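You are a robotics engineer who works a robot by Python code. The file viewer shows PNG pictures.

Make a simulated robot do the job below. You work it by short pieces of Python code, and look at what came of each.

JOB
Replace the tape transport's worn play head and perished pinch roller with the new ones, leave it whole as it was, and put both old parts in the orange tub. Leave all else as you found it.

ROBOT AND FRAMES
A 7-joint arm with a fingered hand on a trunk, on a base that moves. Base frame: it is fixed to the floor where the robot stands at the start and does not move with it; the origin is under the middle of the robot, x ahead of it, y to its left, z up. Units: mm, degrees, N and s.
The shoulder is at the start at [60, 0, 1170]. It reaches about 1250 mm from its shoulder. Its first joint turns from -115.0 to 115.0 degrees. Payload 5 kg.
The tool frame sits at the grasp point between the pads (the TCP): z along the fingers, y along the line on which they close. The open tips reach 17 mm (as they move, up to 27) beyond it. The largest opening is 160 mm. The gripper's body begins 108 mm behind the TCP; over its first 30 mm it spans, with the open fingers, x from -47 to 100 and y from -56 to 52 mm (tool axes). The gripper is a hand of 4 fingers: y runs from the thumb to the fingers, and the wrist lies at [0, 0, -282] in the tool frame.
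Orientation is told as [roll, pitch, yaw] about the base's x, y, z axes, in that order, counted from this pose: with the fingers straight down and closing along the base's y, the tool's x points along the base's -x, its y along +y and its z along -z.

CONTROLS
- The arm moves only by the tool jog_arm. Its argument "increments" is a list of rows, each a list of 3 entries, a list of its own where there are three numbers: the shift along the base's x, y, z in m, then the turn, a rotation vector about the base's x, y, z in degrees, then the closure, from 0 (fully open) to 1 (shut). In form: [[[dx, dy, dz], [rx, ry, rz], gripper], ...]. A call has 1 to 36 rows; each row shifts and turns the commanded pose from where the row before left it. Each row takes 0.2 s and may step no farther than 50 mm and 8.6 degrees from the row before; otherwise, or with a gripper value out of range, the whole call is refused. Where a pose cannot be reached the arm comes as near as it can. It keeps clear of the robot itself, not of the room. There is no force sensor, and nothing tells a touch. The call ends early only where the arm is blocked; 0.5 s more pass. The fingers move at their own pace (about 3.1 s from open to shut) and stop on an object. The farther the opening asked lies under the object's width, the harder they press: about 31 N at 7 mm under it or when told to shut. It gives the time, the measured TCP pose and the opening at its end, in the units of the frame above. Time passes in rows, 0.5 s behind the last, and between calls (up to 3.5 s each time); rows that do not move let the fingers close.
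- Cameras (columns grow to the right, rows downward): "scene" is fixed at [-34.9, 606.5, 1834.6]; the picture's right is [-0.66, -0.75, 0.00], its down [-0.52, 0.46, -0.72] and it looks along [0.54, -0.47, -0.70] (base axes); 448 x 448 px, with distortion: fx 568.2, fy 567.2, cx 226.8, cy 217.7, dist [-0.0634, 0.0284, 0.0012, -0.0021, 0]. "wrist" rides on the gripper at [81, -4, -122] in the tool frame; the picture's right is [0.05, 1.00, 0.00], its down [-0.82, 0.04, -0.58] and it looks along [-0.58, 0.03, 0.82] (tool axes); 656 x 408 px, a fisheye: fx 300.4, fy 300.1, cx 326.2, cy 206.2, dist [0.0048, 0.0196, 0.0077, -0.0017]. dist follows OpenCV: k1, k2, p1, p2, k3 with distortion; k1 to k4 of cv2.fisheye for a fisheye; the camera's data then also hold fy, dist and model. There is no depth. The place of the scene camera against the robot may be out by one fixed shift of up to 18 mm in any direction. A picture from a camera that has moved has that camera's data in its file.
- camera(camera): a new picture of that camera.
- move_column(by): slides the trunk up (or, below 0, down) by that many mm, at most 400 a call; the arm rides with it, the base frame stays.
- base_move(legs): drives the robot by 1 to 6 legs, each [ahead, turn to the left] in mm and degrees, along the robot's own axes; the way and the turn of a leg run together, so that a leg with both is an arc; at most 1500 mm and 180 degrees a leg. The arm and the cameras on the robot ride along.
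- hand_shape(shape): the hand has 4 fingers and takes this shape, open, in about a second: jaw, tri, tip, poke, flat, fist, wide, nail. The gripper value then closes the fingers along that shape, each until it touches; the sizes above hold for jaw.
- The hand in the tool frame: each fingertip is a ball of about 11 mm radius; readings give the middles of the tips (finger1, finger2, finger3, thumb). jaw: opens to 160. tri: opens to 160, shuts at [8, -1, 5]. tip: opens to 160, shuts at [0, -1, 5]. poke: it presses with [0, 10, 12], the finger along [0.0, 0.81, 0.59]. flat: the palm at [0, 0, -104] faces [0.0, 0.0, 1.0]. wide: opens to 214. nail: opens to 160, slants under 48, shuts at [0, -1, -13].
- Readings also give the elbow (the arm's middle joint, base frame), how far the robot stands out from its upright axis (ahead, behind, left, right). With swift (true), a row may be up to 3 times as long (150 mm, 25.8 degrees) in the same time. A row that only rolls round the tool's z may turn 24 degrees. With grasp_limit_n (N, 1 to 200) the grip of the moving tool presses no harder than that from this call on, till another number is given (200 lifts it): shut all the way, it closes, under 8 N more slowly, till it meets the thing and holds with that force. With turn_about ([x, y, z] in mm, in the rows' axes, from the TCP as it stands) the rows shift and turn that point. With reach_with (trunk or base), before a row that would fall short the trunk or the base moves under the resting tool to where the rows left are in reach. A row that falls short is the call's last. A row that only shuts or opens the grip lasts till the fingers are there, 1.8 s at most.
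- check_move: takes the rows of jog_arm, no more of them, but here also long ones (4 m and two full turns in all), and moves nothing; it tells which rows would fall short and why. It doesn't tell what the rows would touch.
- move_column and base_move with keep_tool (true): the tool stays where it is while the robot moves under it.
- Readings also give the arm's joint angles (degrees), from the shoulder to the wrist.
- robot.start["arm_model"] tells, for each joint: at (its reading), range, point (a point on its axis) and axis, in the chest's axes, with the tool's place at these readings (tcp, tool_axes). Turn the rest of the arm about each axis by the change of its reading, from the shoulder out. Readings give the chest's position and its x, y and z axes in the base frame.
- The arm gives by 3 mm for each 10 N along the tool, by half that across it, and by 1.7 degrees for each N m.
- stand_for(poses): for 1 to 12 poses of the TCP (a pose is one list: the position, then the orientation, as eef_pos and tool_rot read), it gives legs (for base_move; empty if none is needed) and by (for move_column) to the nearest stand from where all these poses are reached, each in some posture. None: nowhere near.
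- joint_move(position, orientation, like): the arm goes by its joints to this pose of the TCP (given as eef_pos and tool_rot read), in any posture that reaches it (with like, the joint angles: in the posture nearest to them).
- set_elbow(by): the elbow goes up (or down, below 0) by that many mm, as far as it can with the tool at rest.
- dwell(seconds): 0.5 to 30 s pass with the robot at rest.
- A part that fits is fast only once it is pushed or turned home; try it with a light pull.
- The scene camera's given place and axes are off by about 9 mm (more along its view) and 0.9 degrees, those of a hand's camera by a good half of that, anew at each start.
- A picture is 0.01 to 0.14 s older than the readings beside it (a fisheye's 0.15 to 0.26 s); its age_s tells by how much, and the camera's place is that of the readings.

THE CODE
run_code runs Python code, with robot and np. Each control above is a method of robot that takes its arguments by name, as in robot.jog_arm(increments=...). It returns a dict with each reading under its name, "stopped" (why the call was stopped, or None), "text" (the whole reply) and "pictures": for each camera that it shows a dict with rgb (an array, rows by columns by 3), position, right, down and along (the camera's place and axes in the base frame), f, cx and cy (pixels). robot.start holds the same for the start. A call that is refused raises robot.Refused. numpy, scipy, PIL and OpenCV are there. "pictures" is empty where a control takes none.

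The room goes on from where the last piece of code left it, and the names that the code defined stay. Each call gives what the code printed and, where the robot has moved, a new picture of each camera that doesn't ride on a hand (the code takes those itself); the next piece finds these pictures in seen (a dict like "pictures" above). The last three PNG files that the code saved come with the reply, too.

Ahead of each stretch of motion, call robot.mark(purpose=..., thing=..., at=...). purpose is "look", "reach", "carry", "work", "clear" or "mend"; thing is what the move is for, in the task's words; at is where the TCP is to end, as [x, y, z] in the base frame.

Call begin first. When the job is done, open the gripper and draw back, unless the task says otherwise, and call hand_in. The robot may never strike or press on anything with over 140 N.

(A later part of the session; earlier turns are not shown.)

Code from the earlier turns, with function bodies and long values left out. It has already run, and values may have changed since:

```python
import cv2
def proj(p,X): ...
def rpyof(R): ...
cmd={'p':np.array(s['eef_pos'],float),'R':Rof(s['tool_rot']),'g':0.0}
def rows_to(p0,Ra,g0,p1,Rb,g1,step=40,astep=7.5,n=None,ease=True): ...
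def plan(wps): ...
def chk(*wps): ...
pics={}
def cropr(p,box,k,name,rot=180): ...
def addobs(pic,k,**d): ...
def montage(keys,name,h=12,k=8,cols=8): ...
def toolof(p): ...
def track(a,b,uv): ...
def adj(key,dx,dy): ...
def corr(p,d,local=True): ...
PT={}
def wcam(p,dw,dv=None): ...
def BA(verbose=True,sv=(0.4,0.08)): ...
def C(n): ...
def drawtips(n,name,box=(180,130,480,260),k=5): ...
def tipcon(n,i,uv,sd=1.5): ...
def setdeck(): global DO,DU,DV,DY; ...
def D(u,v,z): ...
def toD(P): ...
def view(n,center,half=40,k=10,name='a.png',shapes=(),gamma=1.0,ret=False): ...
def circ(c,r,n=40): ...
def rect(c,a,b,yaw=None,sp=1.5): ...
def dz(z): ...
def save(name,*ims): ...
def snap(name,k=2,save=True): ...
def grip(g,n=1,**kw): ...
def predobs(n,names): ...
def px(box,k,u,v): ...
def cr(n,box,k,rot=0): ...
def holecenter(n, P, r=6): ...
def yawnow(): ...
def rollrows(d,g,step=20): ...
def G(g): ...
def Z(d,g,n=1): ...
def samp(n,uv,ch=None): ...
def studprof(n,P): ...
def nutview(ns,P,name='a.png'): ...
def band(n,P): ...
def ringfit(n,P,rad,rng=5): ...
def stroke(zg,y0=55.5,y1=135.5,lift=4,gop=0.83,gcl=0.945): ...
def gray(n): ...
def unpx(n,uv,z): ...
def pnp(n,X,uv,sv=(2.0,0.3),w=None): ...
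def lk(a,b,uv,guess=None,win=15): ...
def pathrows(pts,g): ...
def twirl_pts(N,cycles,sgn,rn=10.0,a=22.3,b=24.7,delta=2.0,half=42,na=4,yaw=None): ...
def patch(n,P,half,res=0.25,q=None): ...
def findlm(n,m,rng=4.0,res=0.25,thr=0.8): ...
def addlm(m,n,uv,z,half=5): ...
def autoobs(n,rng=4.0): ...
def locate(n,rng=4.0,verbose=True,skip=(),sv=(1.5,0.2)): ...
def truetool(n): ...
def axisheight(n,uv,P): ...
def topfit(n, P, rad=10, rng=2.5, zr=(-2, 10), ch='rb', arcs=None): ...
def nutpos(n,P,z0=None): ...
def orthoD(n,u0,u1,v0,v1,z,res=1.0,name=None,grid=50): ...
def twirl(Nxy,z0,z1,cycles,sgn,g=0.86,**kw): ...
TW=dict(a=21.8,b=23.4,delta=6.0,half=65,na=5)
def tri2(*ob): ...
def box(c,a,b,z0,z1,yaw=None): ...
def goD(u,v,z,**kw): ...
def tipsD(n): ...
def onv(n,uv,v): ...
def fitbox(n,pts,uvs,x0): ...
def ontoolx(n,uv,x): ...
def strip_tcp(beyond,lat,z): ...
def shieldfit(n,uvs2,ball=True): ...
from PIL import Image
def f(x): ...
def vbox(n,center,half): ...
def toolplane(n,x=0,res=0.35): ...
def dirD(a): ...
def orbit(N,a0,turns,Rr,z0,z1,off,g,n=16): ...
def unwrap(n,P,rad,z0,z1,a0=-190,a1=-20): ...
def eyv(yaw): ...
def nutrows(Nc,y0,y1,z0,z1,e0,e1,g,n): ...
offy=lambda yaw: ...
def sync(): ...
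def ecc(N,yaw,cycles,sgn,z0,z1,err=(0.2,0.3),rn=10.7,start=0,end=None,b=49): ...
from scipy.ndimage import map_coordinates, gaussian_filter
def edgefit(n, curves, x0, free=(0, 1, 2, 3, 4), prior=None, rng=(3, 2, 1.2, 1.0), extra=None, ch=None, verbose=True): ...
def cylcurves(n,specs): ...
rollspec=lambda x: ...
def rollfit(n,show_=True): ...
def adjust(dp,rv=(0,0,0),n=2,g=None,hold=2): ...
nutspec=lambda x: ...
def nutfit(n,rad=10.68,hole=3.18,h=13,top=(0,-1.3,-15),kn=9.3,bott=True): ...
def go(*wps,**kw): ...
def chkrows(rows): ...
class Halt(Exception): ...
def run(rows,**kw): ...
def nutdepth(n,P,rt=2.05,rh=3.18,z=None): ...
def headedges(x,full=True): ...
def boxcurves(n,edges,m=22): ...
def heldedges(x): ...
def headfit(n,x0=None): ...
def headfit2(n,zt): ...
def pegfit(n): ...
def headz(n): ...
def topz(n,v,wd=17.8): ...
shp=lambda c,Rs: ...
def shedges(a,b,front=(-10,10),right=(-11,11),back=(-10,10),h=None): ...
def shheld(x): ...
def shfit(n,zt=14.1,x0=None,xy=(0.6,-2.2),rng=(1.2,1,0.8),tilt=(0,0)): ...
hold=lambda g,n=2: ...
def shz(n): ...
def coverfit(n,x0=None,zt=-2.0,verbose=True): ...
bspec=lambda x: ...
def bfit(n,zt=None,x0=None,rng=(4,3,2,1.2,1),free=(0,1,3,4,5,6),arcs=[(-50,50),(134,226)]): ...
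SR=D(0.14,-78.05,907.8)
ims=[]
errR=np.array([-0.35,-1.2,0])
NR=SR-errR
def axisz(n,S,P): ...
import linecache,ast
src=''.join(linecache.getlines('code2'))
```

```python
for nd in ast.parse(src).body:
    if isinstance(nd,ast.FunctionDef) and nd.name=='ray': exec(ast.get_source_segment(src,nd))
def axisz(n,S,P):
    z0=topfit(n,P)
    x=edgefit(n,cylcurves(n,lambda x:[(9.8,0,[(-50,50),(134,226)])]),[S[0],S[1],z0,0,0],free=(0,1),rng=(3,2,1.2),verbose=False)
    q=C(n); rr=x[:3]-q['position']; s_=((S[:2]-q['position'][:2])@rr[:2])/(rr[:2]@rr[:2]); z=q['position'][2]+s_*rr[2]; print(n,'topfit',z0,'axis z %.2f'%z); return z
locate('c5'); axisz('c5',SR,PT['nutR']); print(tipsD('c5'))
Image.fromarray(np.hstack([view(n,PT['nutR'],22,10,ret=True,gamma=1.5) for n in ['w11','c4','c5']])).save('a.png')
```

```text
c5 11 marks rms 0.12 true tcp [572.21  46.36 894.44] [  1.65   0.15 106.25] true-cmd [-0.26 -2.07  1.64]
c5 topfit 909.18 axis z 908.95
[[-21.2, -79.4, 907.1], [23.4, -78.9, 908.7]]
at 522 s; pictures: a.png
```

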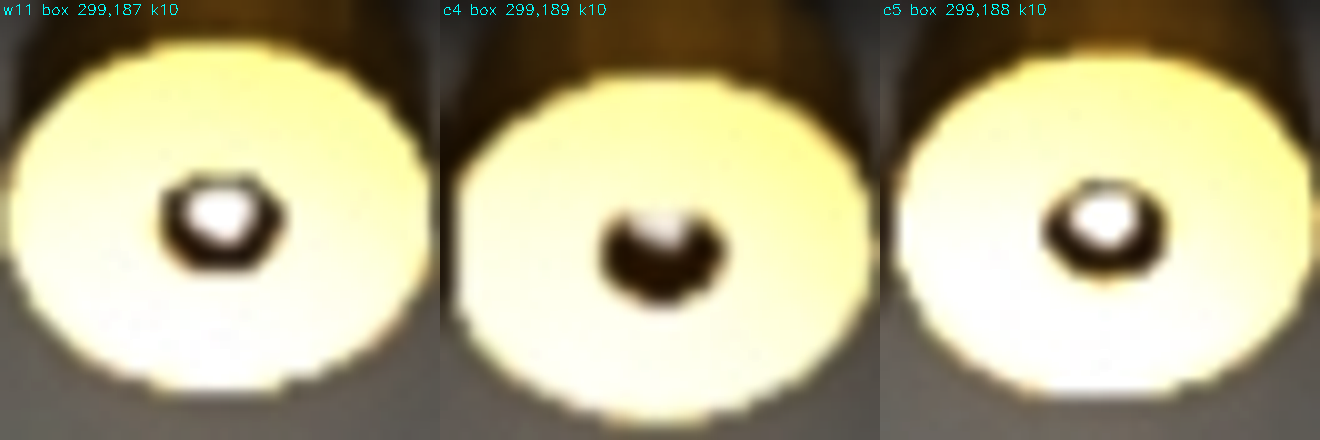

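```python
robot.mark(purpose='work',thing='brass cover nut',at=[float(NR[0]),float(NR[1]),893.4])
twirl(NR,893.4,893.4,1,-1,**TW)
snap('c6',save=False); locate('c6'); axisz('c6',SR,PT['nutR']); print(tipsD('c6'))
Image.fromarray(np.hstack([view(n,PT['nutR'],22,10,ret=True,gamma=1.5) for n in ['w11','c5','c6']])).save('a.png')
```

```text
t 525.3 pos [572.2, 46.6, 896.4] rot [1.7, 0.1, 106.1] gap 21.5 stop None | cmd [572.5  48.4 893.4] [  1.5   0.  106.4] 0.86
   tips [[30.0, 123.9, -12.0], [0.5, 21.5, -12.0], [-30.8, 124.2, -15.4], [0.0, -23.0, -14.9]] q [44.4, 43.9, 59.6, 135.1, -64.7, 41.8, -130.6]
c6 tool [572.3   45.26 896.43] [  1.68   0.04 106.2 ] err [-0.17 -3.17  3.03]
c6 12 marks rms 0.28 true tcp [572.7   45.24 896.74] [  1.69   0.1  106.22] true-cmd [ 0.23 -3.19  3.34]
c6 topfit 908.88 axis z 908.57
[[-21.0, -80.6, 909.4], [23.6, -80.1, 911.0]]
at 525 s; pictures: scene, a.png
```

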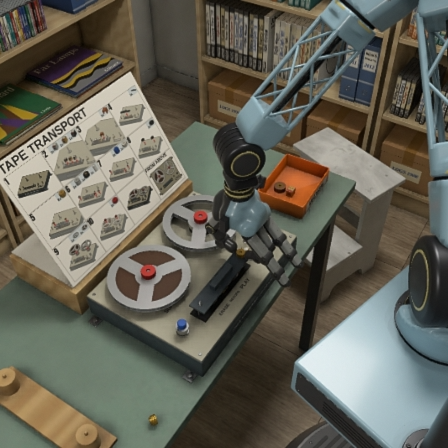

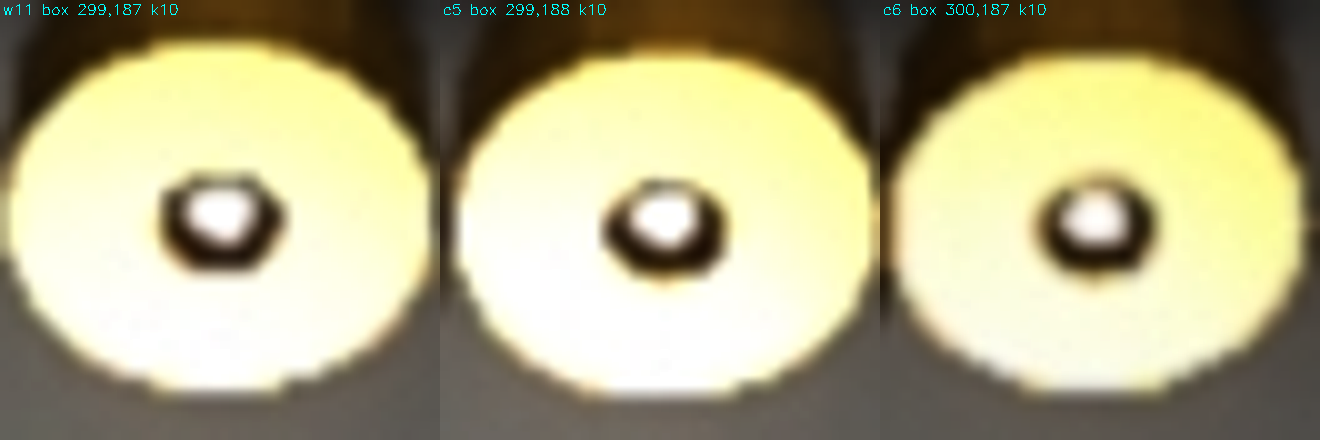

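```python
e0=np.array([0.0,-1.8])
rows=nutrows(SR,106.4,106.4,892.3,892.3,e0,e0,0.86,1)
robot.mark(purpose='work',thing='brass cover nut',at=[float(x) for x in cmd['p']+np.sum([r[0] for r in rows],0)*1000])
run(rows+hold(0.86,1))
snap('c7',save=False); locate('c7'); axisz('c7',SR,PT['nutR']); print(tipsD('c7'))
view('c7',PT['nutR'],60,7,'a.png')
```

```text
t 526.0 pos [570.9, 47.1, 894.8] rot [1.6, 0.0, 106.1] gap 21.7 stop None | cmd [570.9  48.7 892.4] [  1.5  -0.  106.4] 0.86
   tips [[30.0, 123.9, -12.0], [0.5, 21.5, -12.0], [-30.8, 124.2, -15.4], [0.1, -23.8, -14.0]] q [44.3, 43.8, 59.4, 135.4, -64.9, 41.5, -130.3]
c7 tool [571.06  46.79 894.96] [  1.65   0.02 106.27] err [ 0.19 -1.87  2.56]
c7 11 marks rms 0.11 true tcp [570.8   46.7  894.88] [  1.6    0.03 106.27] true-cmd [-0.08 -1.95  2.48]
c7 topfit 908.93 axis z 908.60
[[-22.4, -78.7, 907.5], [22.9, -78.3, 908.2]]
at 526 s; pictures: scene, a.png
```

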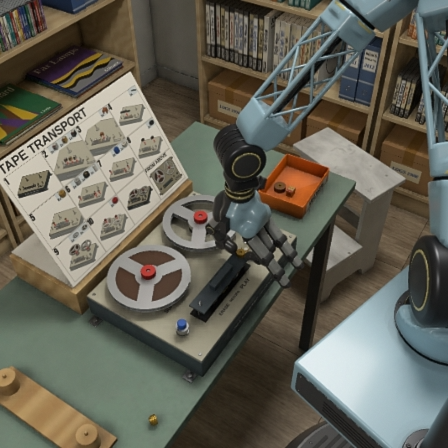

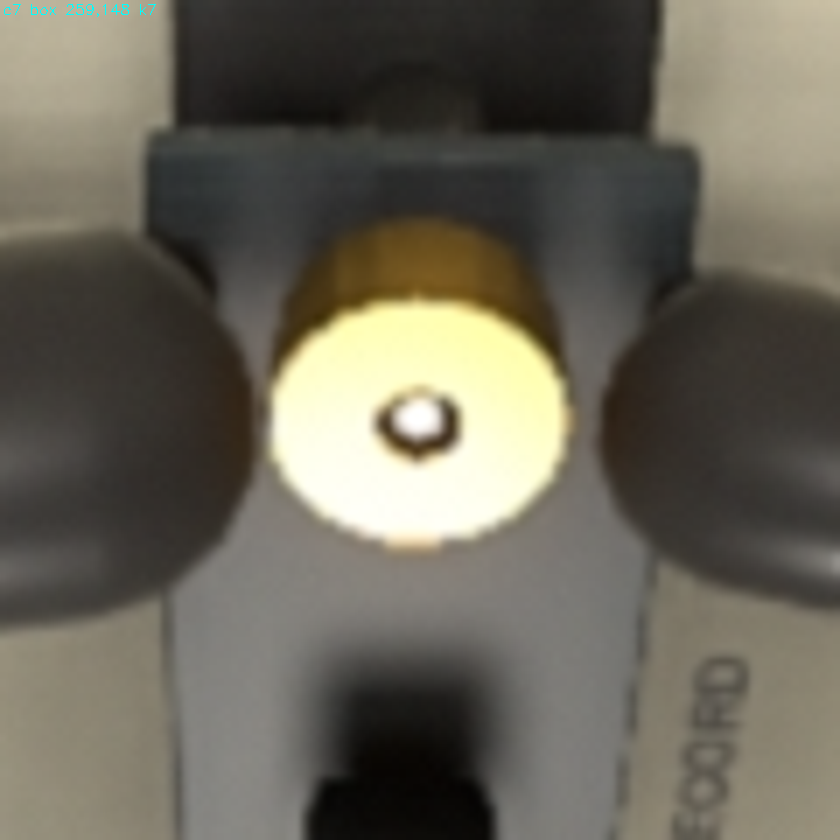

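```python
robot.mark(purpose='work',thing='brass cover nut',at=[float(cmd['p'][0]),float(cmd['p'][1]),891.2])
run(Z(-1.2,0.86)+hold(0.96,4),grasp_limit_n=25)
snap('c8',save=False); locate('c8'); print(tipsD('c8'))
run(nutrows(SR,106.4,70,891.2,891.4,e0,e0,0.96,6)+hold(0.96,1))
snap('c9',save=False); locate('c9'); print(tipsD('c9'))
Image.fromarray(np.hstack([view(n,PT['nutR'],36,9,ret=True) for n in ['c8','c9']])).save('a.png')
```

```text
t 528.1 pos [571.4, 46.8, 894.3] rot [1.7, 0.0, 106.1] gap 13.1 stop None | cmd [570.9  48.7 891.2] [  1.5  -0.  106.4] 0.96
   tips [[29.1, 97.5, 3.1], [0.2, 16.0, -12.4], [-30.5, 97.2, 3.7], [-0.2, -19.1, -14.1]] q [44.1, 44.0, 59.2, 135.4, -65.1, 41.5, -130.0]
c8 tool [571.14  46.99 893.09] [  1.64   0.06 106.1 ] err [ 0.26 -1.67  1.89]
c8 11 marks rms 0.10 true tcp [571.    46.74 893.39] [  1.66   0.04 106.21] true-cmd [ 0.12 -1.92  2.19]
[[-16.7, -78.4, 906.2], [18.4, -78.0, 906.9]]
t 529.7 pos [570.4, 48.4, 892.9] rot [1.7, 0.1, 70.1] gap 13.0 stop None | cmd [570.9  49.5 891.5] [ 1.5  0.  70. ] 0.96
   tips [[29.7, 93.7, 4.0], [0.2, 16.0, -12.4], [-30.3, 95.0, 4.6], [-0.2, -19.1, -14.1]] q [40.2, 39.6, 53.1, 135.3, -59.2, 35.5, -99.4]
c9 tool [571.55  46.59 892.74] [ 1.67  0.1  70.07] err [ 0.65 -2.88  1.24]
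c9 9 marks rms 0.24 true tcp [570.85  47.45 893.45] [ 1.78  0.15 72.86] true-cmd [-0.05 -2.02  1.95]
[[-14.1, -69.0, 906.3], [15.4, -88.0, 907.0]]
at 530 s; pictures: scene, a.png
```

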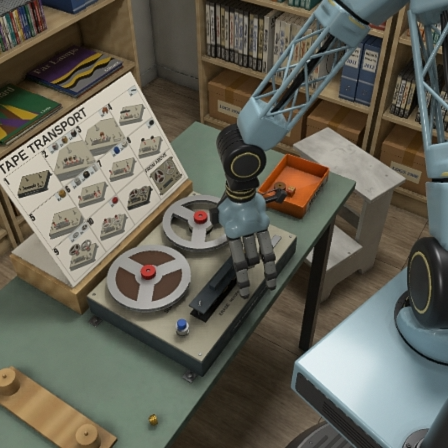

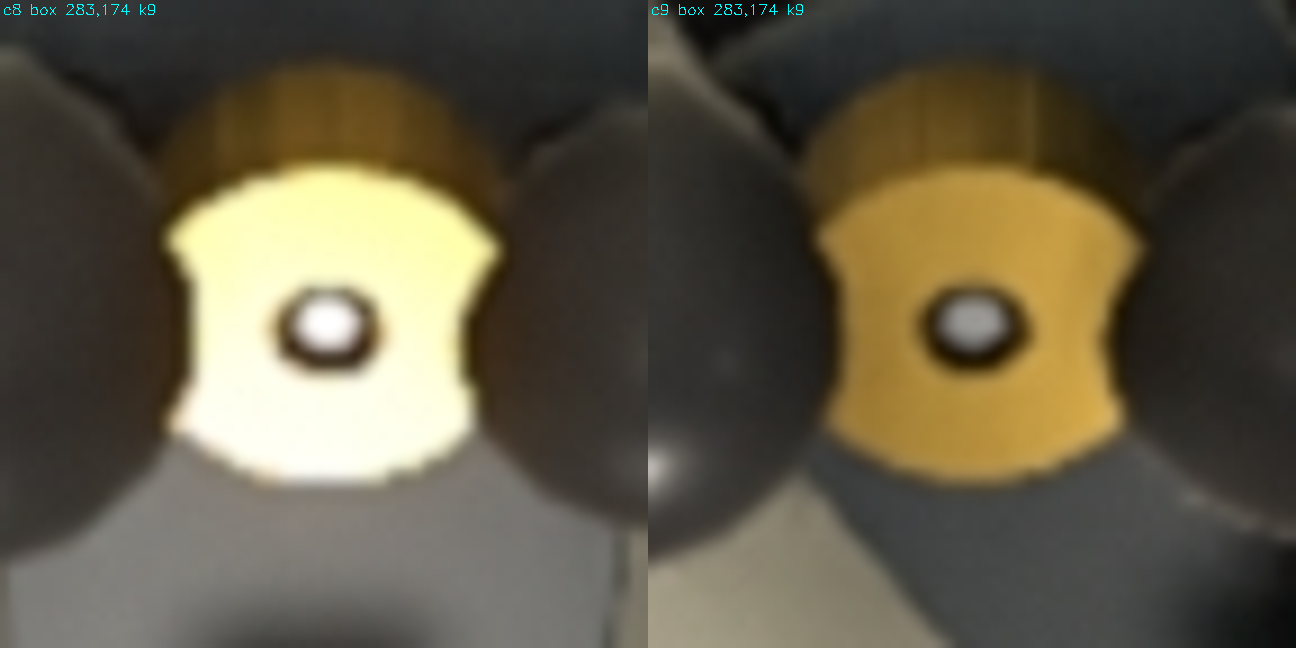

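```python
for n,p in pics.items():
    if p.get('tips') and p.get('gap') and p['gap']<26 and 'tcp' in p:
        tp=p['tips']; print(n,np.round(toD(p['tcp']),0),round(rpyof(p['R'])[2]),p['gap'],tp[1],tp[3])
snap('c10',save=False); locate('c10'); axisz('c10',SR,PT['nutR'])
```

```text
w6 [ -0. -78. 914.] 106 15.4 [0.0, 16.5, 5.0] [0.2, -20.0, 2.8]
w7 [ -3. -78. 920.] 106 10.2 [-0.4, 8.7, 4.0] [0.0, -11.7, 1.0]
w8 [ -2. -77. 909.] 106 23.8 [0.2, 19.8, 5.1] [0.2, -21.8, 2.8]
w9 [ -1. -78. 911.] 107 21.3 [-0.3, 20.0, 5.6] [0.1, -20.4, 1.8]
w12 [ -0. -78. 893.] 107 13.9 [0.9, 15.6, -11.8] [0.4, -20.8, -15.8]
w13 [ -1. -77. 895.] 106 12.0 [0.9, 15.6, -11.8] [0.3, -19.9, -13.4]
w14 [ -0. -76. 902.] 106 10.2 [0.3, 16.6, -11.4] [0.0, -18.8, -13.9]
w15 [ -1. -77. 902.] 117 9.6 [0.3, 16.6, -11.4] [-0.4, -17.9, -14.2]
w16 [ -2. -77. 902.] 138 9.5 [0.3, 16.6, -11.4] [-0.4, -17.9, -14.2]
w18 [ -2. -77. 897.] 134 11.9 [0.5, 16.6, -11.7] [-0.2, -19.4, -14.9]
w19 [ -2. -78. 901.] 134 11.8 [0.5, 16.6, -11.7] [-0.2, -19.4, -14.9]
w20 [ -1. -78. 898.] 136 12.5 [0.5, 16.6, -11.7] [-0.2, -19.4, -14.9]
w21 [ -0. -77. 899.] 136 12.0 [0.5, 16.6, -11.7] [-0.2, -19.4, -14.9]
w22 [ -1. -79. 902.] 136 11.0 [0.5, 16.6, -11.7] [0.0, -19.3, -13.8]
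w23 [ -1. -79. 902.] 136 11.0 [0.5, 16.6, -11.7] [0.0, -19.3, -13.8]
w24 [ -1. -79. 902.] 136 11.0 [0.5, 16.6, -11.7] [0.0, -19.3, -13.8]
u427 [ -1. -79. 901.] 136 11.8 [0.5, 16.6, -11.7] [0.2, -19.1, -15.4]
u507 [ -0. -78. 899.] 136 12.5 [0.5, 16.6, -11.7] [0.2, -19.1, -15.4]
u587 [ -1. -79. 901.] 136 12.1 [0.5, 16.6, -11.7] [0.3, -19.2, -13.8]
u667 [ -1. -78. 901.] 136 12.4 [0.5, 16.6, -11.7] [-0.1, -18.8, -14.8]
u747 [ -1. -78. 899.] 136 12.7 [0.5, 16.6, -11.7] [-0.1, -18.8, -14.8]
t0 [  1. -80. 897.] 106 21.9 [-0.2, 22.0, -12.1] [0.4, -23.9, -13.5]
t1 [  0. -77. 895.] 106 21.8 [0.0, 20.6, -12.1] [-0.2, -22.5, -14.5]
t2 [ -1. -78. 902.] 135 11.9 [0.2, 17.0, -12.0] [-0.2, -18.5, -13.5]
t3 [  1. -76. 896.] 107 21.1 [0.1, 21.1, -12.4] [0.3, -22.6, -14.4]
t4 [ -1. -78. 896.] 107 21.8 [0.1, 21.1, -12.4] [0.3, -22.6, -14.4]
t5 [ -1. -78. 896.] 107 21.8 [0.1, 21.1, -12.4] [0.3, -22.6, -14.4]
t6 [ -1. -78. 902.] 107 12.8 [-0.1, 15.5, -12.4] [0.4, -19.1, -14.9]
t7 [ -1. -79. 896.] 107 21.5 [0.2, 22.0, -12.5] [-0.5, -23.5, -14.2]
t8 [ -1. -80. 898.] 106 21.3 [-0.1, 22.2, -10.5] [-0.1, -21.3, -15.3]
t9 [ -2. -78. 900.] 107 13.8 [-0.5, 16.3, -11.5] [-0.2, -21.1, -14.0]
t10 [ -2. -80. 906.] 107 11.8 [-0.5, 16.3, -11.5] [0.0, -19.0, -14.3]
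t11 [ -0. -80. 899.] 130 13.0 [0.3, 17.0, -12.1] [0.0, -19.0, -14.3]
n1 [-31. 267. 802.] 106 13.0 [0.3, 16.2, -11.7] [0.0, -19.0, -14.3]
n2 [-31. 266. 799.] 106 13.1 [0.3, 16.2, -11.7] [0.0, -19.0, -14.3]
l1 [  1.  79. 919.] 62 25.0 [0.4, 23.2, -10.8] [-0.1, -26.3, -14.0]
l2 [ -0.  78. 895.] 106 21.1 [0.0, 20.0, -12.1] [-0.6, -24.6, -15.2]
l3 [ -1.  77. 895.] 106 22.0 [0.1, 22.1, -11.5] [0.0, -22.8, -13.6]
l4 [ -1.  77. 895.] 106 20.5 [0.0, 21.7, -12.0] [0.6, -23.0, -13.2]
l5 [ -1.  77. 898.] 149 13.2 [0.4, 17.4, -11.8] [-0.1, -18.7, -15.1]
l6 [  0.  77. 913.] 149 13.2 [0.4, 17.4, -11.8] [-0.1, -18.7, -15.1]
n4 [-31. 312. 798.] 107 13.3 [1.0, 16.8, -12.0] [-0.3, -20.4, -13.3]
c1 [ -2. -80. 901.] 125 13.2 [-0.2, 15.8, -12.1] [0.7, -19.9, -14.8]
c2 [ -2. -78. 895.] 125 12.7 [-0.2, 15.8, -12.1] [-0.1, -21.1, -15.5]
c3 [ -2. -80. 894.] 106 13.0 [-0.2, 15.8, -12.1] [-0.1, -21.1, -15.5]
c4 [ -1. -79. 894.] 106 21.4 [-0.3, 21.4, -11.6] [-0.4, -22.8, -14.2]
c5 [ -0. -80. 895.] 106 21.6 [0.5, 21.5, -12.0] [0.0, -23.0, -14.9]
c6 [ -0. -80. 896.] 106 21.5 [0.5, 21.5, -12.0] [0.0, -23.0, -14.9]
c7 [ -1. -78. 895.] 106 21.7 [0.5, 21.5, -12.0] [0.1, -23.8, -14.0]
c8 [ -1. -78. 893.] 106 13.1 [0.2, 16.0, -12.4] [-0.2, -19.1, -14.1]
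h4 [ -0. -42. 870.] 107 19.8 [0.0, 20.1, -11.4] [0.6, -23.2, -14.9]
h5 [  1. -40. 879.] 106 19.2 [0.4, 18.4, -11.8] [-0.3, -22.9, -13.9]
h6 [-33. 233. 815.] 106 3.4 [0.0, 10.5, -11.9] [0.3, -14.5, -13.5]
h7 [-28. 232. 799.] 106 3.8 [0.0, 10.5, -11.9] [-0.5, -15.0, -15.2]
o2 [ -2. -40. 866.] 106 14.8 [0.1, 16.6, -11.8] [0.1, -22.6, -13.2]
o3 [ -1. -40. 889.] 106 13.4 [0.1, 16.6, -11.8] [0.1, -22.6, -13.2]
o4 [ -1. -44. 927.] 106 13.4 [0.1, 16.6, -11.8] [0.1, -22.6, -13.2]
o5 [  44. -401.  883.] 20 13.4 [0.1, 16.6, -11.8] [0.1, -22.6, -13.2]
r5 [ -29. -142.  881.] 99 15.1 [-0.2, 17.9, -12.8] [0.0, -20.1, -15.2]
r13 [ -29. -144.  889.] 124 15.9 [0.4, 16.9, -14.0] [0.5, -20.6, -14.6]
r14 [ -45. -293.  798.] 106 15.8 [0.4, 16.9, -14.0] [0.5, -20.6, -14.6]
r18 [ -29. -142.  907.] 89 25.8 [-0.4, 23.1, -11.7] [0.1, -25.8, -14.6]
k3 [ -32. -143.  901.] 89 24.7 [-0.1, 23.7, -11.6] [0.5, -25.8, -14.9]
k4 [ -29. -143.  894.] 89 24.7 [-0.1, 23.7, -11.6] [0.5, -25.8, -14.9]
k5 [ -29. -143.  888.] 89 24.5 [-0.1, 23.7, -11.6] [0.5, -25.8, -14.9]
k6 [ -28. -144.  864.] 89 24.8 [-0.1, 23.7, -11.6] [0.5, -25.8, -14.9]
k8 [ -42. -292.  799.] 106 17.1 [-0.4, 16.6, -13.1] [0.8, -21.1, -15.5]
k9 [ -29. -143.  896.] 99 16.5 [-0.4, 16.6, -13.1] [0.8, -21.1, -15.5]
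k10 [ -29. -141.  893.] 99 16.5 [-0.4, 16.6, -13.1] [0.8, -21.1, -15.5]
k11 [ -28. -141.  883.] 99 15.8 [0.2, 17.8, -11.4] [0.7, -20.8, -15.9]
k12 [ -29. -143.  880.] 99 14.5 [0.3, 17.5, -11.9] [-0.4, -18.6, -17.1]
k13 [ -29. -141.  881.] 35 15.1 [0.3, 17.5, -11.9] [-0.4, -18.6, -17.1]
k21 [ -29. -142.  879.] 75 16.4 [-0.1, 16.6, -12.5] [0.0, -20.1, -16.0]
g2 [ 317. -507.  828.] 74 16.5 [-0.2, 17.2, -12.5] [0.0, -22.4, -14.8]
g3 [ -1. -41. 886.] 106 16.0 [-0.2, 17.2, -12.5] [0.0, -22.4, -14.8]
g4 [ -1. -41. 881.] 106 16.0 [-0.2, 17.2, -12.5] [0.0, -22.4, -14.8]
g5 [ -3. -42. 873.] 106 16.0 [-0.2, 17.2, -12.5] [0.0, -22.4, -14.8]
g6 [ -2. -41. 865.] 106 16.4 [-0.2, 17.2, -12.5] [0.0, -22.4, -14.8]
g7 [ -3. -42. 864.] 107 17.4 [-0.2, 17.2, -12.5] [0.7, -21.4, -15.5]
g8 [ -3. -42. 867.] 107 15.1 [0.6, 15.6, -13.3] [-0.6, -21.7, -15.0]
s3 [-64. 186. 807.] 155 21.4 [-0.8, 19.6, -11.9] [0.2, -24.8, -14.1]
s4 [-62. 191. 824.] 156 21.3 [-0.3, 19.6, -11.5] [0.2, -24.8, -14.1]
s5 [  0. -41. 896.] 107 21.2 [-0.3, 19.6, -11.5] [0.2, -24.8, -14.1]
s6 [ -3. -41. 893.] 107 21.2 [-0.3, 19.6, -11.5] [0.2, -24.8, -14.1]
s7 [ -3. -40. 888.] 106 21.2 [-0.3, 19.6, -11.5] [0.2, -24.8, -14.1]
s8 [ -2. -40. 873.] 106 21.2 [-0.3, 19.6, -11.5] [0.2, -24.8, -14.1]
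s9 [ -0. -39. 869.] 106 19.1 [0.2, 18.2, -12.8] [0.3, -22.0, -15.4]
s10 [ -2. -40. 871.] 107 17.6 [-0.5, 17.0, -11.9] [-0.1, -22.0, -14.1]
s11 [  0. -39. 874.] 106 17.5 [-0.5, 17.0, -11.9] [-0.1, -22.0, -14.1]
s14 [ -0. -40. 906.] 106 22.6 [0.0, 22.6, -10.6] [-1.0, -23.7, -13.2]
v1 [-45. 452. 824.] 106 25.6 [0.2, 24.4, -11.3] [0.8, -25.2, -14.0]
v2 [-44. 452. 803.] 107 11.3 [-0.2, 14.7, -13.0] [-0.2, -17.8, -15.6]
v3 [-42. 452. 825.] 106 11.3 [-0.2, 14.7, -13.0] [-0.2, -17.8, -15.6]
v4 [ -1.  -1. 914.] 107 11.2 [-0.2, 14.7, -13.0] [-0.2, -17.8, -15.6]
v5 [ -3.   0. 911.] 107 11.2 [-0.2, 14.7, -13.0] [-0.2, -17.8, -15.6]
v6 [ -1.   0. 902.] 107 11.2 [-0.2, 14.7, -13.0] [-0.2, -17.8, -15.6]
v7 [ -2.   1. 892.] 107 10.9 [-0.2, 14.7, -13.0] [-0.2, -17.8, -15.6]
b2 [-31. 268. 798.] 106 13.6 [-0.2, 15.8, -12.1] [0.7, -19.9, -14.8]
b3 [ -1. -81. 910.] 125 13.2 [-0.2, 15.8, -12.1] [0.7, -19.9, -14.8]
b4 [ -2. -80. 907.] 125 13.2 [-0.2, 15.8, -12.1] [0.7, -19.9, -14.8]
b5 [ -2. -80. 901.] 125 13.2 [-0.2, 15.8, -12.1] [0.7, -19.9, -14.8]
c9 [ -1. -79. 893.] 70 13.0 [0.2, 16.0, -12.4] [-0.2, -19.1, -14.1]
c10 tool [571.55  46.59 892.74] [ 1.67  0.1  70.07] err [ 0.65 -2.88  1.24]
c10 9 marks rms 0.25 true tcp [570.84  47.45 893.45] [ 1.78  0.15 72.86] true-cmd [-0.06 -2.02  1.95]
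c10 topfit 908.78 axis z 908.58
at 530 s; pictures: none, as the robot has not moved
```

```python
def harm(n,S,z,r0=2.7,ks=(5,6,7,8,10,12),w=0.9,verbose=True):
    x=edgefit(n,cylcurves(n,lambda x:[(x[5],0,[(-180,176)])]),[S[0],S[1],z,0,0,r0],free=(0,1,5),rng=(2,1.0,0.8),verbose=False)
    q=C(n); im=pics[n]['rgb'].astype(float); g=im[...,0]-im[...,2]*0.0
    th=np.radians(np.arange(0,360,3)); rs=np.linspace(x[5]-w*0.5,x[5]+w,15)
    P=x[:3]+np.stack([rs[None]*np.cos(th)[:,None],rs[None]*np.sin(th)[:,None],0*rs[None]*th[:,None]],-1)
    uv=proj(q,P.reshape(-1,3)).reshape(len(th),len(rs),2); I=map_coordinates(g,[uv[...,1],uv[...,0]],order=3).mean(1); I/=I.mean()
    out={k:(I*np.exp(-1j*k*th)).mean() for k in ks}
    if verbose: print(n,'r %.2f'%x[5],' '.join('k%d %.3f@%.0f'%(k,abs(c),(np.degrees(-np.angle(-c))/k)%(360/k)) for k,c in out.items()))
    return out
for n,z in [('w11',908.6),('w12',908.6),('w17',908.6),('t0',910.1),('t1',910.2),('t4',911.3),('c1',915.4),('c2',911.4),('c3',911.4),('c4',910.5),('c5',909),('c6',908.6),('c7',908.6),('c8',908.6),('c9',908.6)]:
    try: harm(n,SR,z)
    except Exception as e: print(n,e)
Image.fromarray(np.hstack([view(n,PT['nutR'],10,20,ret=True) for n in ['c7','c8','c9']])).save('a.png')
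```

```text
w11 r 2.69 k5 0.015@63 k6 0.013@22 k7 0.011@44 k8 0.013@38 k10 0.003@22 k12 0.005@17
w12 r 2.72 k5 0.017@53 k6 0.006@60 k7 0.004@13 k8 0.008@20 k10 0.006@6 k12 0.003@22
w17 r 2.73 k5 0.002@17 k6 0.006@1 k7 0.003@17 k8 0.010@12 k10 0.004@18 k12 0.002@18
t0 r 2.66 k5 0.014@63 k6 0.004@51 k7 0.012@40 k8 0.008@9 k10 0.006@17 k12 0.003@23
t1 r 2.65 k5 0.014@71 k6 0.002@22 k7 0.015@31 k8 0.006@42 k10 0.002@2 k12 0.002@4
t4 r 2.55 k5 0.013@12 k6 0.006@40 k7 0.015@26 k8 0.010@32 k10 0.004@21 k12 0.003@7
c1 r 2.68 k5 0.010@64 k6 0.012@7 k7 0.002@17 k8 0.008@19 k10 0.003@13 k12 0.001@7
c2 r 2.65 k5 0.009@18 k6 0.006@51 k7 0.005@50 k8 0.004@34 k10 0.002@22 k12 0.001@15
c3 r 2.61 k5 0.010@4 k6 0.014@18 k7 0.006@26 k8 0.010@43 k10 0.006@33 k12 0.002@9
c4 r 2.60 k5 0.008@48 k6 0.013@44 k7 0.007@0 k8 0.009@22 k10 0.003@14 k12 0.005@4
c5 r 2.69 k5 0.025@12 k6 0.007@28 k7 0.002@37 k8 0.004@35 k10 0.002@28 k12 0.001@21
c6 r 2.65 k5 0.014@70 k6 0.010@27 k7 0.004@36 k8 0.007@10 k10 0.007@1 k12 0.003@22
c7 r 2.71 k5 0.024@19 k6 0.010@44 k7 0.007@9 k8 0.012@17 k10 0.011@33 k12 0.002@18
c8 r 2.68 k5 0.004@7 k6 0.006@11 k7 0.006@45 k8 0.011@3 k10 0.008@19 k12 0.002@21
c9 r 2.72 k5 0.003@12 k6 0.011@36 k7 0.006@45 k8 0.007@13 k10 0.002@27 k12 0.002@24
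at 530 s; pictures: a.png
```

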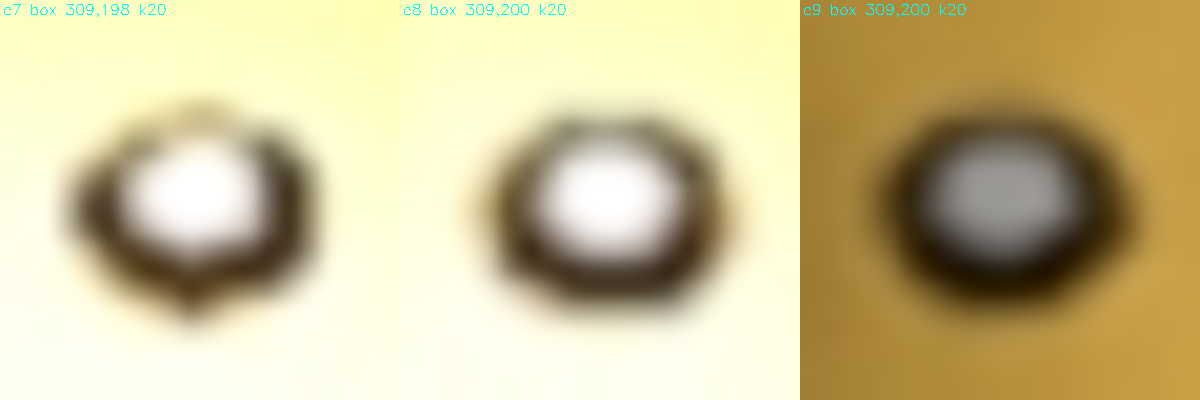

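```python
def unwrap(n,S,z,r_=9.75,span=62):
    x=edgefit(n,cylcurves(n,lambda x:[(9.8,0,[(-50,50),(134,226)])]),[S[0],S[1],z,0,0],free=(0,1),rng=(3,2,1.2),verbose=False)
    q=C(n); a0=np.degrees(np.arctan2(q['position'][1]-x[1],q['position'][0]-x[0]))%360
    A=np.arange(150,370,0.25); zs=np.linspace(-1.5,-8.5,30); th=np.radians(A)
    P=x[:3]+np.stack([r_*np.cos(th)[None]+0*zs[:,None],r_*np.sin(th)[None]+0*zs[:,None],zs[:,None]+0*th[None]],-1)
    uv=proj(q,P.reshape(-1,3)).reshape(len(zs),len(A),2); im=pics[n]['rgb'].astype(float)
    I=map_coordinates(im[...,0]+im[...,1],[uv[...,1],uv[...,0]],order=3).mean(0); I[np.abs(A-a0)>span]=np.nan
    return A,I,a0
def plotu(ns,name='a.png'):
    H=130; W=1320; out=np.full((H*len(ns),W,3),255,np.uint8)
    for i,(n,S,z) in enumerate(ns):
        A,I,a0=unwrap(n,S,z); ok=~np.isnan(I); lo,hi=np.nanmin(I),np.nanmax(I)
        for a in range(150,370,10): cv2.line(out,(int((a-150)*6),i*H),(int((a-150)*6),i*H+H),(220,220,220),1); cv2.putText(out,str(a),(int((a-150)*6),i*H+12),0,0.35,(120,120,120),1)
        cv2.polylines(out,[np.c_[(A[ok]-150)*6,i*H+H-5-(I[ok]-lo)/(hi-lo)*(H-20)].astype(np.int32)],False,(0,0,0),1)
        d=np.abs(np.gradient(I))[ok]; d=np.nan_to_num(d); cv2.polylines(out,[np.c_[(A[ok]-150)*6,i*H+H-5-d/d.max()*50].astype(np.int32)],False,(255,0,0),1)
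        cv2.putText(out,n,(2,i*H+40),0,0.6,(0,0,255),1)
    Image.fromarray(out).save(name)
plotu([('w11',SR,908.6),('w12',SR,908.6),('w17',SR,908.6),('c5',SR,909),('c6',SR,908.6),('c7',SR,908.6),('c8',SR,908.6),('c9',SR,908.6)])
```

```text
at 530 s; pictures: a.png
```

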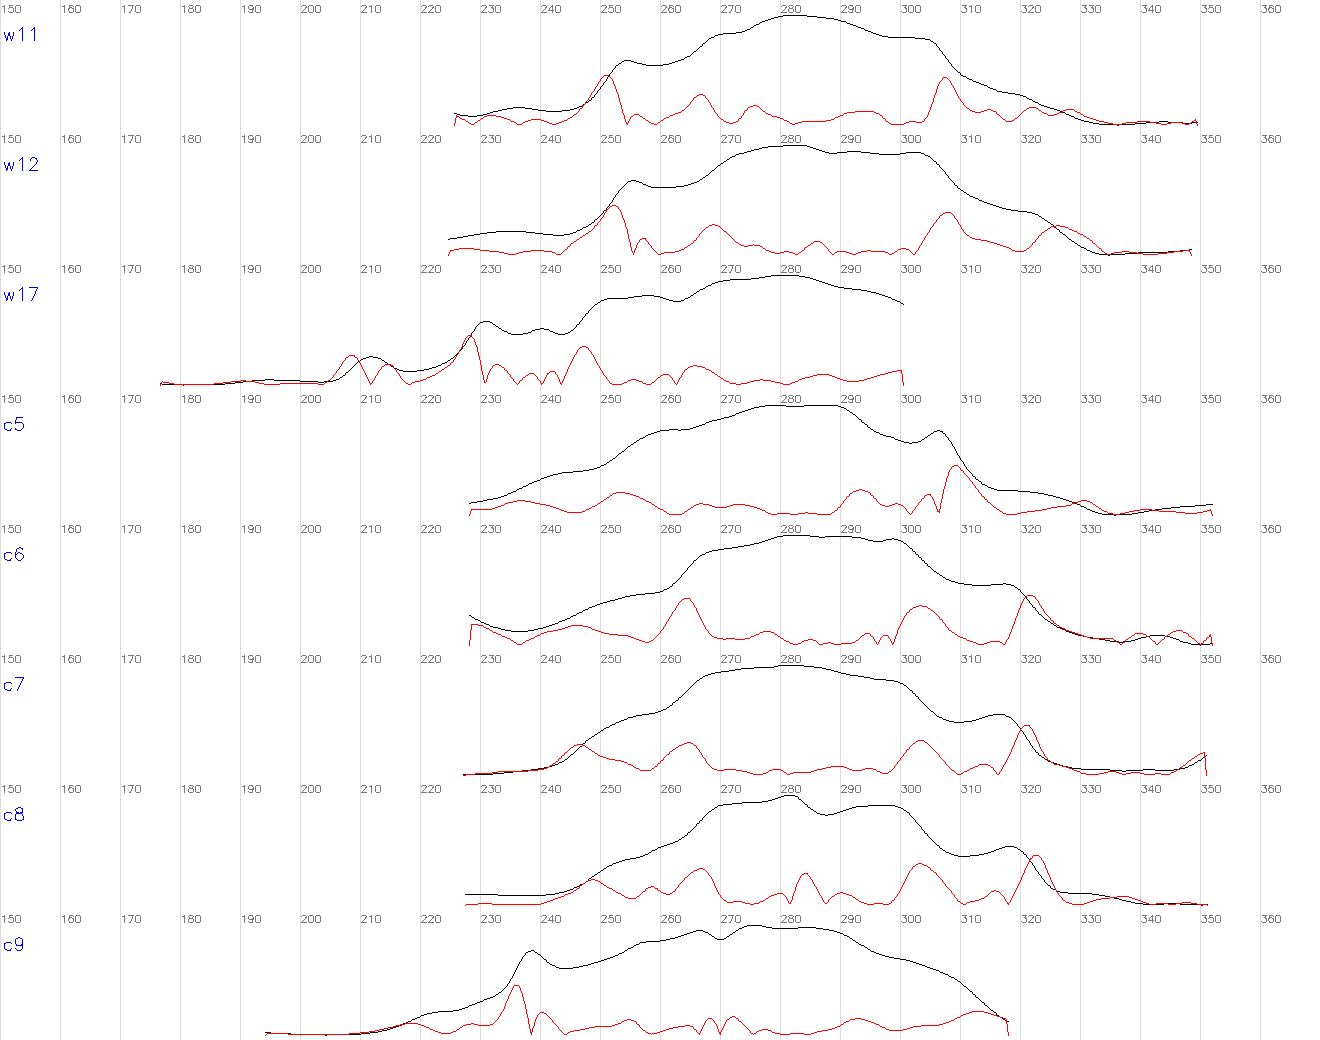

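```python
robot.mark(purpose='work',thing='brass cover nut',at=[float(cmd['p'][0]),float(cmd['p'][1]),891.4])
run(nutrows(SR,70,58,891.4,891.4,e0,e0,0.96,2)+hold(0.96,2))
snap('c11',save=False); locate('c11'); axisz('c11',SR,PT['nutR'])
plotu([('c8',SR,908.6),('c9',SR,908.6),('c11',SR,908.6),('w17',SR,908.6)])
```

```text
t 530.8 pos [570.6, 48.4, 892.9] rot [1.5, 0.2, 58.1] gap 12.9 stop None | cmd [571.   49.7 891.4] [ 1.5  0.  58. ] 0.96
   tips [[29.7, 93.7, 4.0], [0.2, 16.0, -12.4], [-30.3, 95.0, 4.6], [-0.2, -19.1, -14.1]] q [38.8, 38.3, 51.2, 135.5, -57.7, 33.8, -88.8]
c11 tool [571.56  47.47 893.12] [ 1.51  0.17 58.15] err [ 0.54 -2.24  1.72]
c11 9 marks rms 0.17 true tcp [571.    47.79 893.07] [ 1.61  0.17 58.13] true-cmd [-0.01 -1.92  1.67]
c11 topfit 907.93 axis z 908.23
at 531 s; pictures: scene, a.png
```

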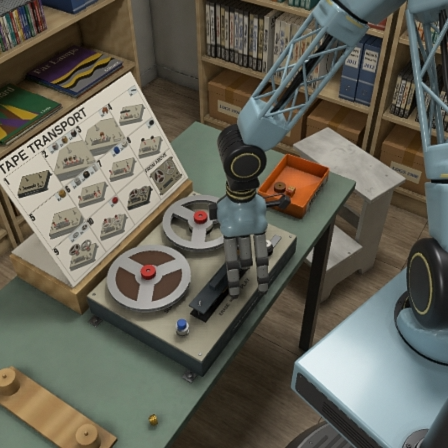

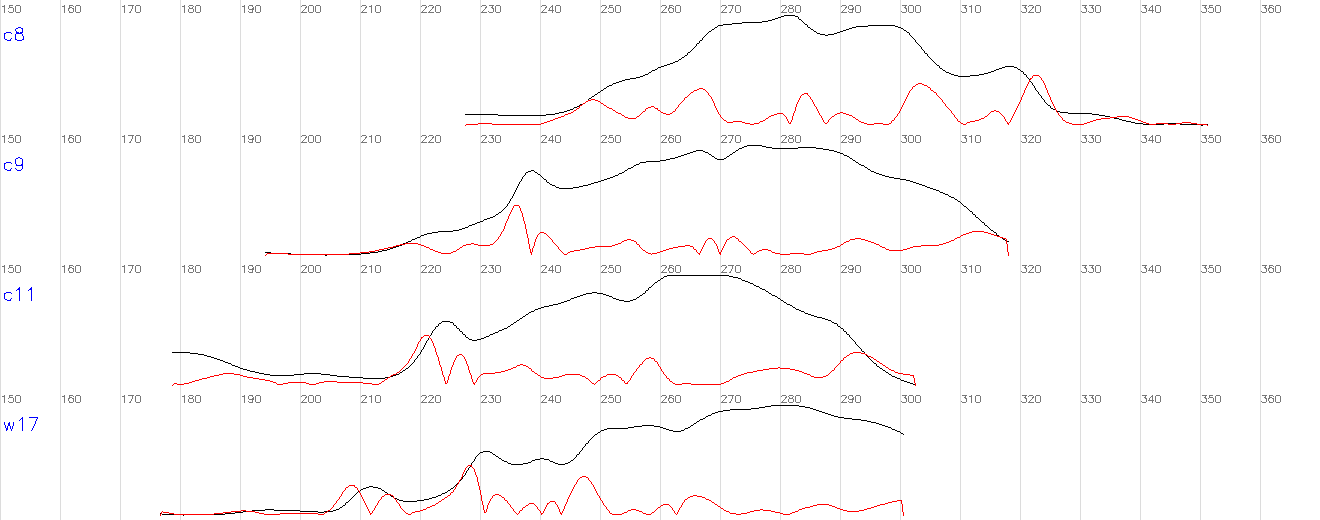

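```python
robot.mark(purpose='work',thing='brass cover nut',at=[float(cmd['p'][0]),float(cmd['p'][1]),891.4])
def restroke(S,ya,yb,z,e,dz=2.0):
    y0=yawnow(); n=max(2,int(np.ceil(abs(ya-y0)/8.3)))
    run(hold(0.85,2)+nutrows(S,y0,ya,z+dz,z,e,e,0.85,n)+hold(0.96,4))
restroke(SR,121,58,891.4,e0,dz=1.0)
snap('c12',save=False); locate('c12')
run(nutrows(SR,121,76,891.4,891.4,e0,e0,0.96,6)+hold(0.96,2))
snap('c13',save=False); locate('c13'); axisz('c13',SR,PT['nutR'])
plotu([('c11',SR,908.6),('c12',SR,908.6),('c13',SR,908.6)])
```

```text
t 535.9 pos [570.6, 45.3, 893.4] rot [1.6, 0.1, 121.0] gap 13.8 stop None | cmd [571.   48.4 891.4] [  1.5   0.  121. ] 0.96
   tips [[30.2, 102.9, 1.3], [0.3, 15.6, -13.5], [-29.6, 103.4, 2.1], [0.0, -20.4, -14.8]] q [45.4, 45.5, 61.2, 135.5, -67.2, 43.6, -143.1]
c12 tool [571.3   45.02 893.97] [  1.54   0.06 121.12] err [ 0.3  -3.33  2.57]
c12 6 marks rms 0.15 true tcp [571.13  45.75 893.26] [  1.51   0.15 121.08] true-cmd [ 0.12 -2.61  1.86]
t 537.7 pos [570.3, 46.9, 893.7] rot [1.5, 0.1, 76.3] gap 13.5 stop None | cmd [570.9  49.3 891.4] [ 1.5  0.  76. ] 0.96
   tips [[29.9, 93.9, 5.2], [0.3, 15.6, -13.5], [-29.8, 105.5, -0.1], [0.0, -20.4, -14.8]] q [41.2, 40.3, 54.6, 135.4, -60.5, 36.7, -104.3]
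c13 tool [571.91  45.82 894.37] [ 1.5   0.13 76.18] err [ 1.05 -3.52  2.97]
c13 9 marks rms 0.20 true tcp [570.78  47.25 893.99] [ 1.63  0.21 76.15] true-cmd [-0.08 -2.09  2.59]
c13 topfit 908.68 axis z 908.44
at 538 s; pictures: scene, a.png
```

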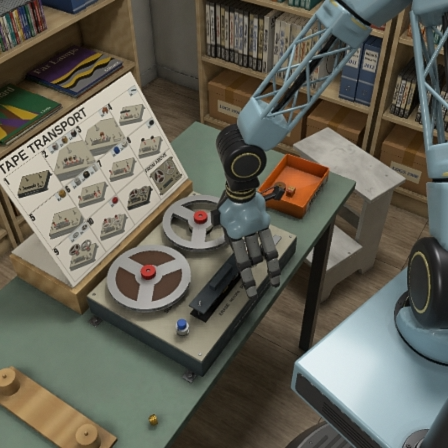

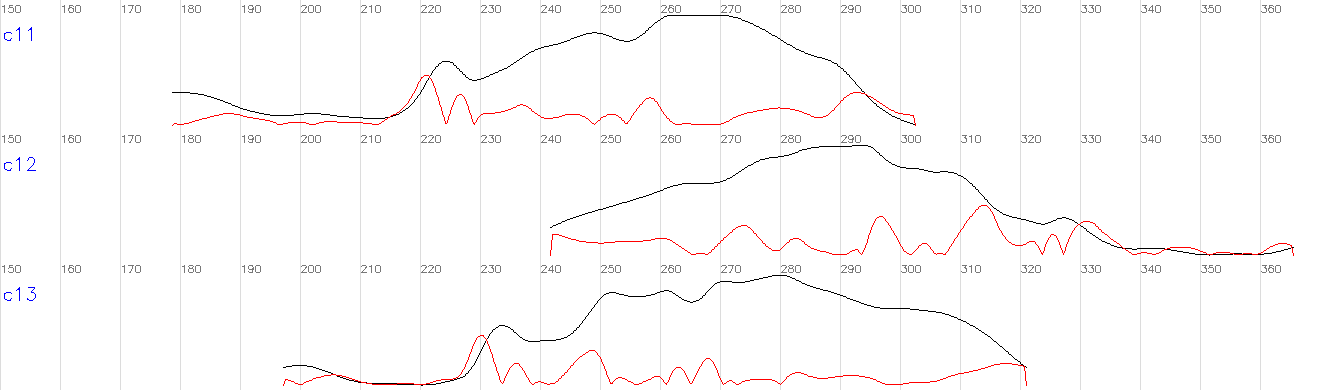

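```python
ns=['w11','w12','w17','c5','c6','c7','c8','c9','c11','c12','c13']
for n in ns:
    x=edgefit(n,cylcurves(n,lambda x:[(9.8,0,[(-50,50),(134,226)])]),[SR[0],SR[1],908.5,0,0],free=(0,1),rng=(3,2,1.2),verbose=False)
    nutdepth(n,x[:3],rt=1.65,rh=2.6)
ims=[view(n,PT['nutR'],10,16,ret=True) for n in ns]; ims.append(ims[-1]*0)
Image.fromarray(np.vstack([np.hstack(ims[i:i+4]) for i in (0,4,8)])).save('a.png')
```

```text
w11 radii 2.7 1.48 top above pin tip 0.40 cross -0.01
w12 radii 2.73 1.48 top above pin tip 0.40 cross 0.03
w17 radii 2.74 1.44 top above pin tip 0.52 cross 0.05
c5 radii 2.7 1.45 top above pin tip 0.54 cross 0.03
c6 radii 2.66 1.45 top above pin tip 0.36 cross 0.02
c7 radii 2.71 1.47 top above pin tip 0.40 cross 0.02
c8 radii 2.68 1.47 top above pin tip 0.32 cross -0.00
c9 radii 2.72 1.45 top above pin tip 0.34 cross 0.07
c11 radii 2.73 1.4 top above pin tip 0.40 cross 0.03
c12 radii 2.72 1.47 top above pin tip 0.29 cross -0.01
c13 radii 2.73 1.51 top above pin tip 0.42 cross 0.01
at 538 s; pictures: a.png
```

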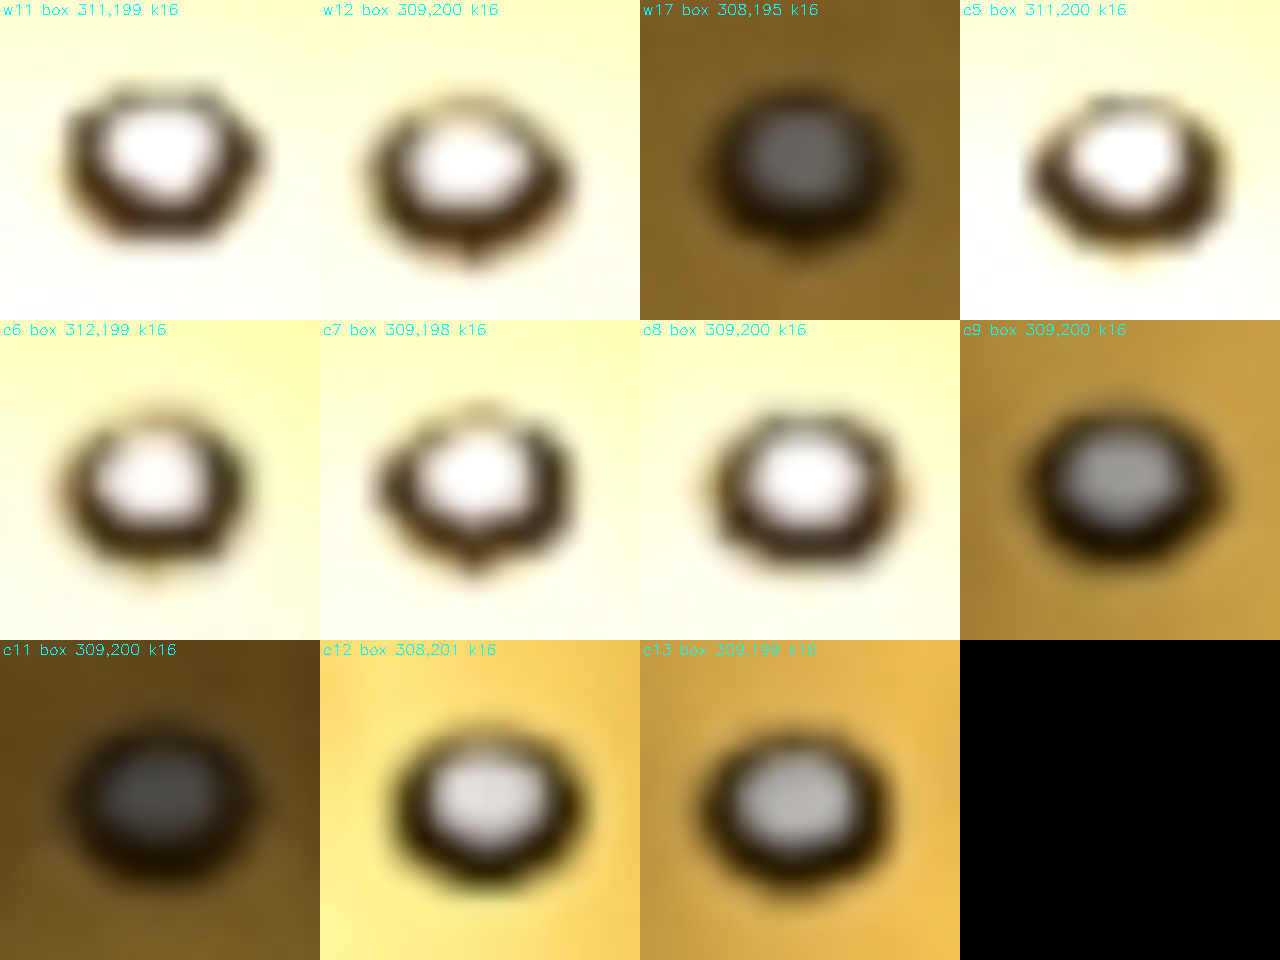

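```python
robot.mark(purpose='work',thing='brass cover nut',at=[float(cmd['p'][0]),float(cmd['p'][1]),891.4])
run(nutrows(SR,76,67,891.4,891.4,e0,e0,0.96,2)+hold(0.96,2))
snap('c14',save=False); locate('c14'); axisz('c14',SR,PT['nutR'])
plotu([('c12',SR,908.6),('c13',SR,908.6),('c14',SR,908.6)])
Image.fromarray(np.hstack([view(n,PT['nutR'],36,9,ret=True,gamma=0.7) for n in ['c13','c14']])).save('b.png')
```

```text
t 538.8 pos [570.3, 46.8, 893.8] rot [1.5, 0.2, 66.9] gap 13.5 stop None | cmd [570.9  49.5 891.4] [ 1.5  0.  67. ] 0.96
   tips [[29.9, 93.9, 5.2], [0.3, 15.6, -13.5], [-29.8, 105.5, -0.1], [-0.9, -19.0, -15.4]] q [39.9, 38.9, 52.7, 135.6, -58.9, 34.9, -96.3]
c14 tool [569.3   47.32 893.53] [ 1.35  0.15 66.93] err [-1.62 -2.21  2.13]
c14 8 marks rms 0.18 true tcp [570.65  47.15 893.34] [ 1.35  0.06 66.86] true-cmd [-0.28 -2.38  1.94]
c14 topfit 908.18 axis z 908.08
at 539 s; pictures: scene, a.png, b.png
```

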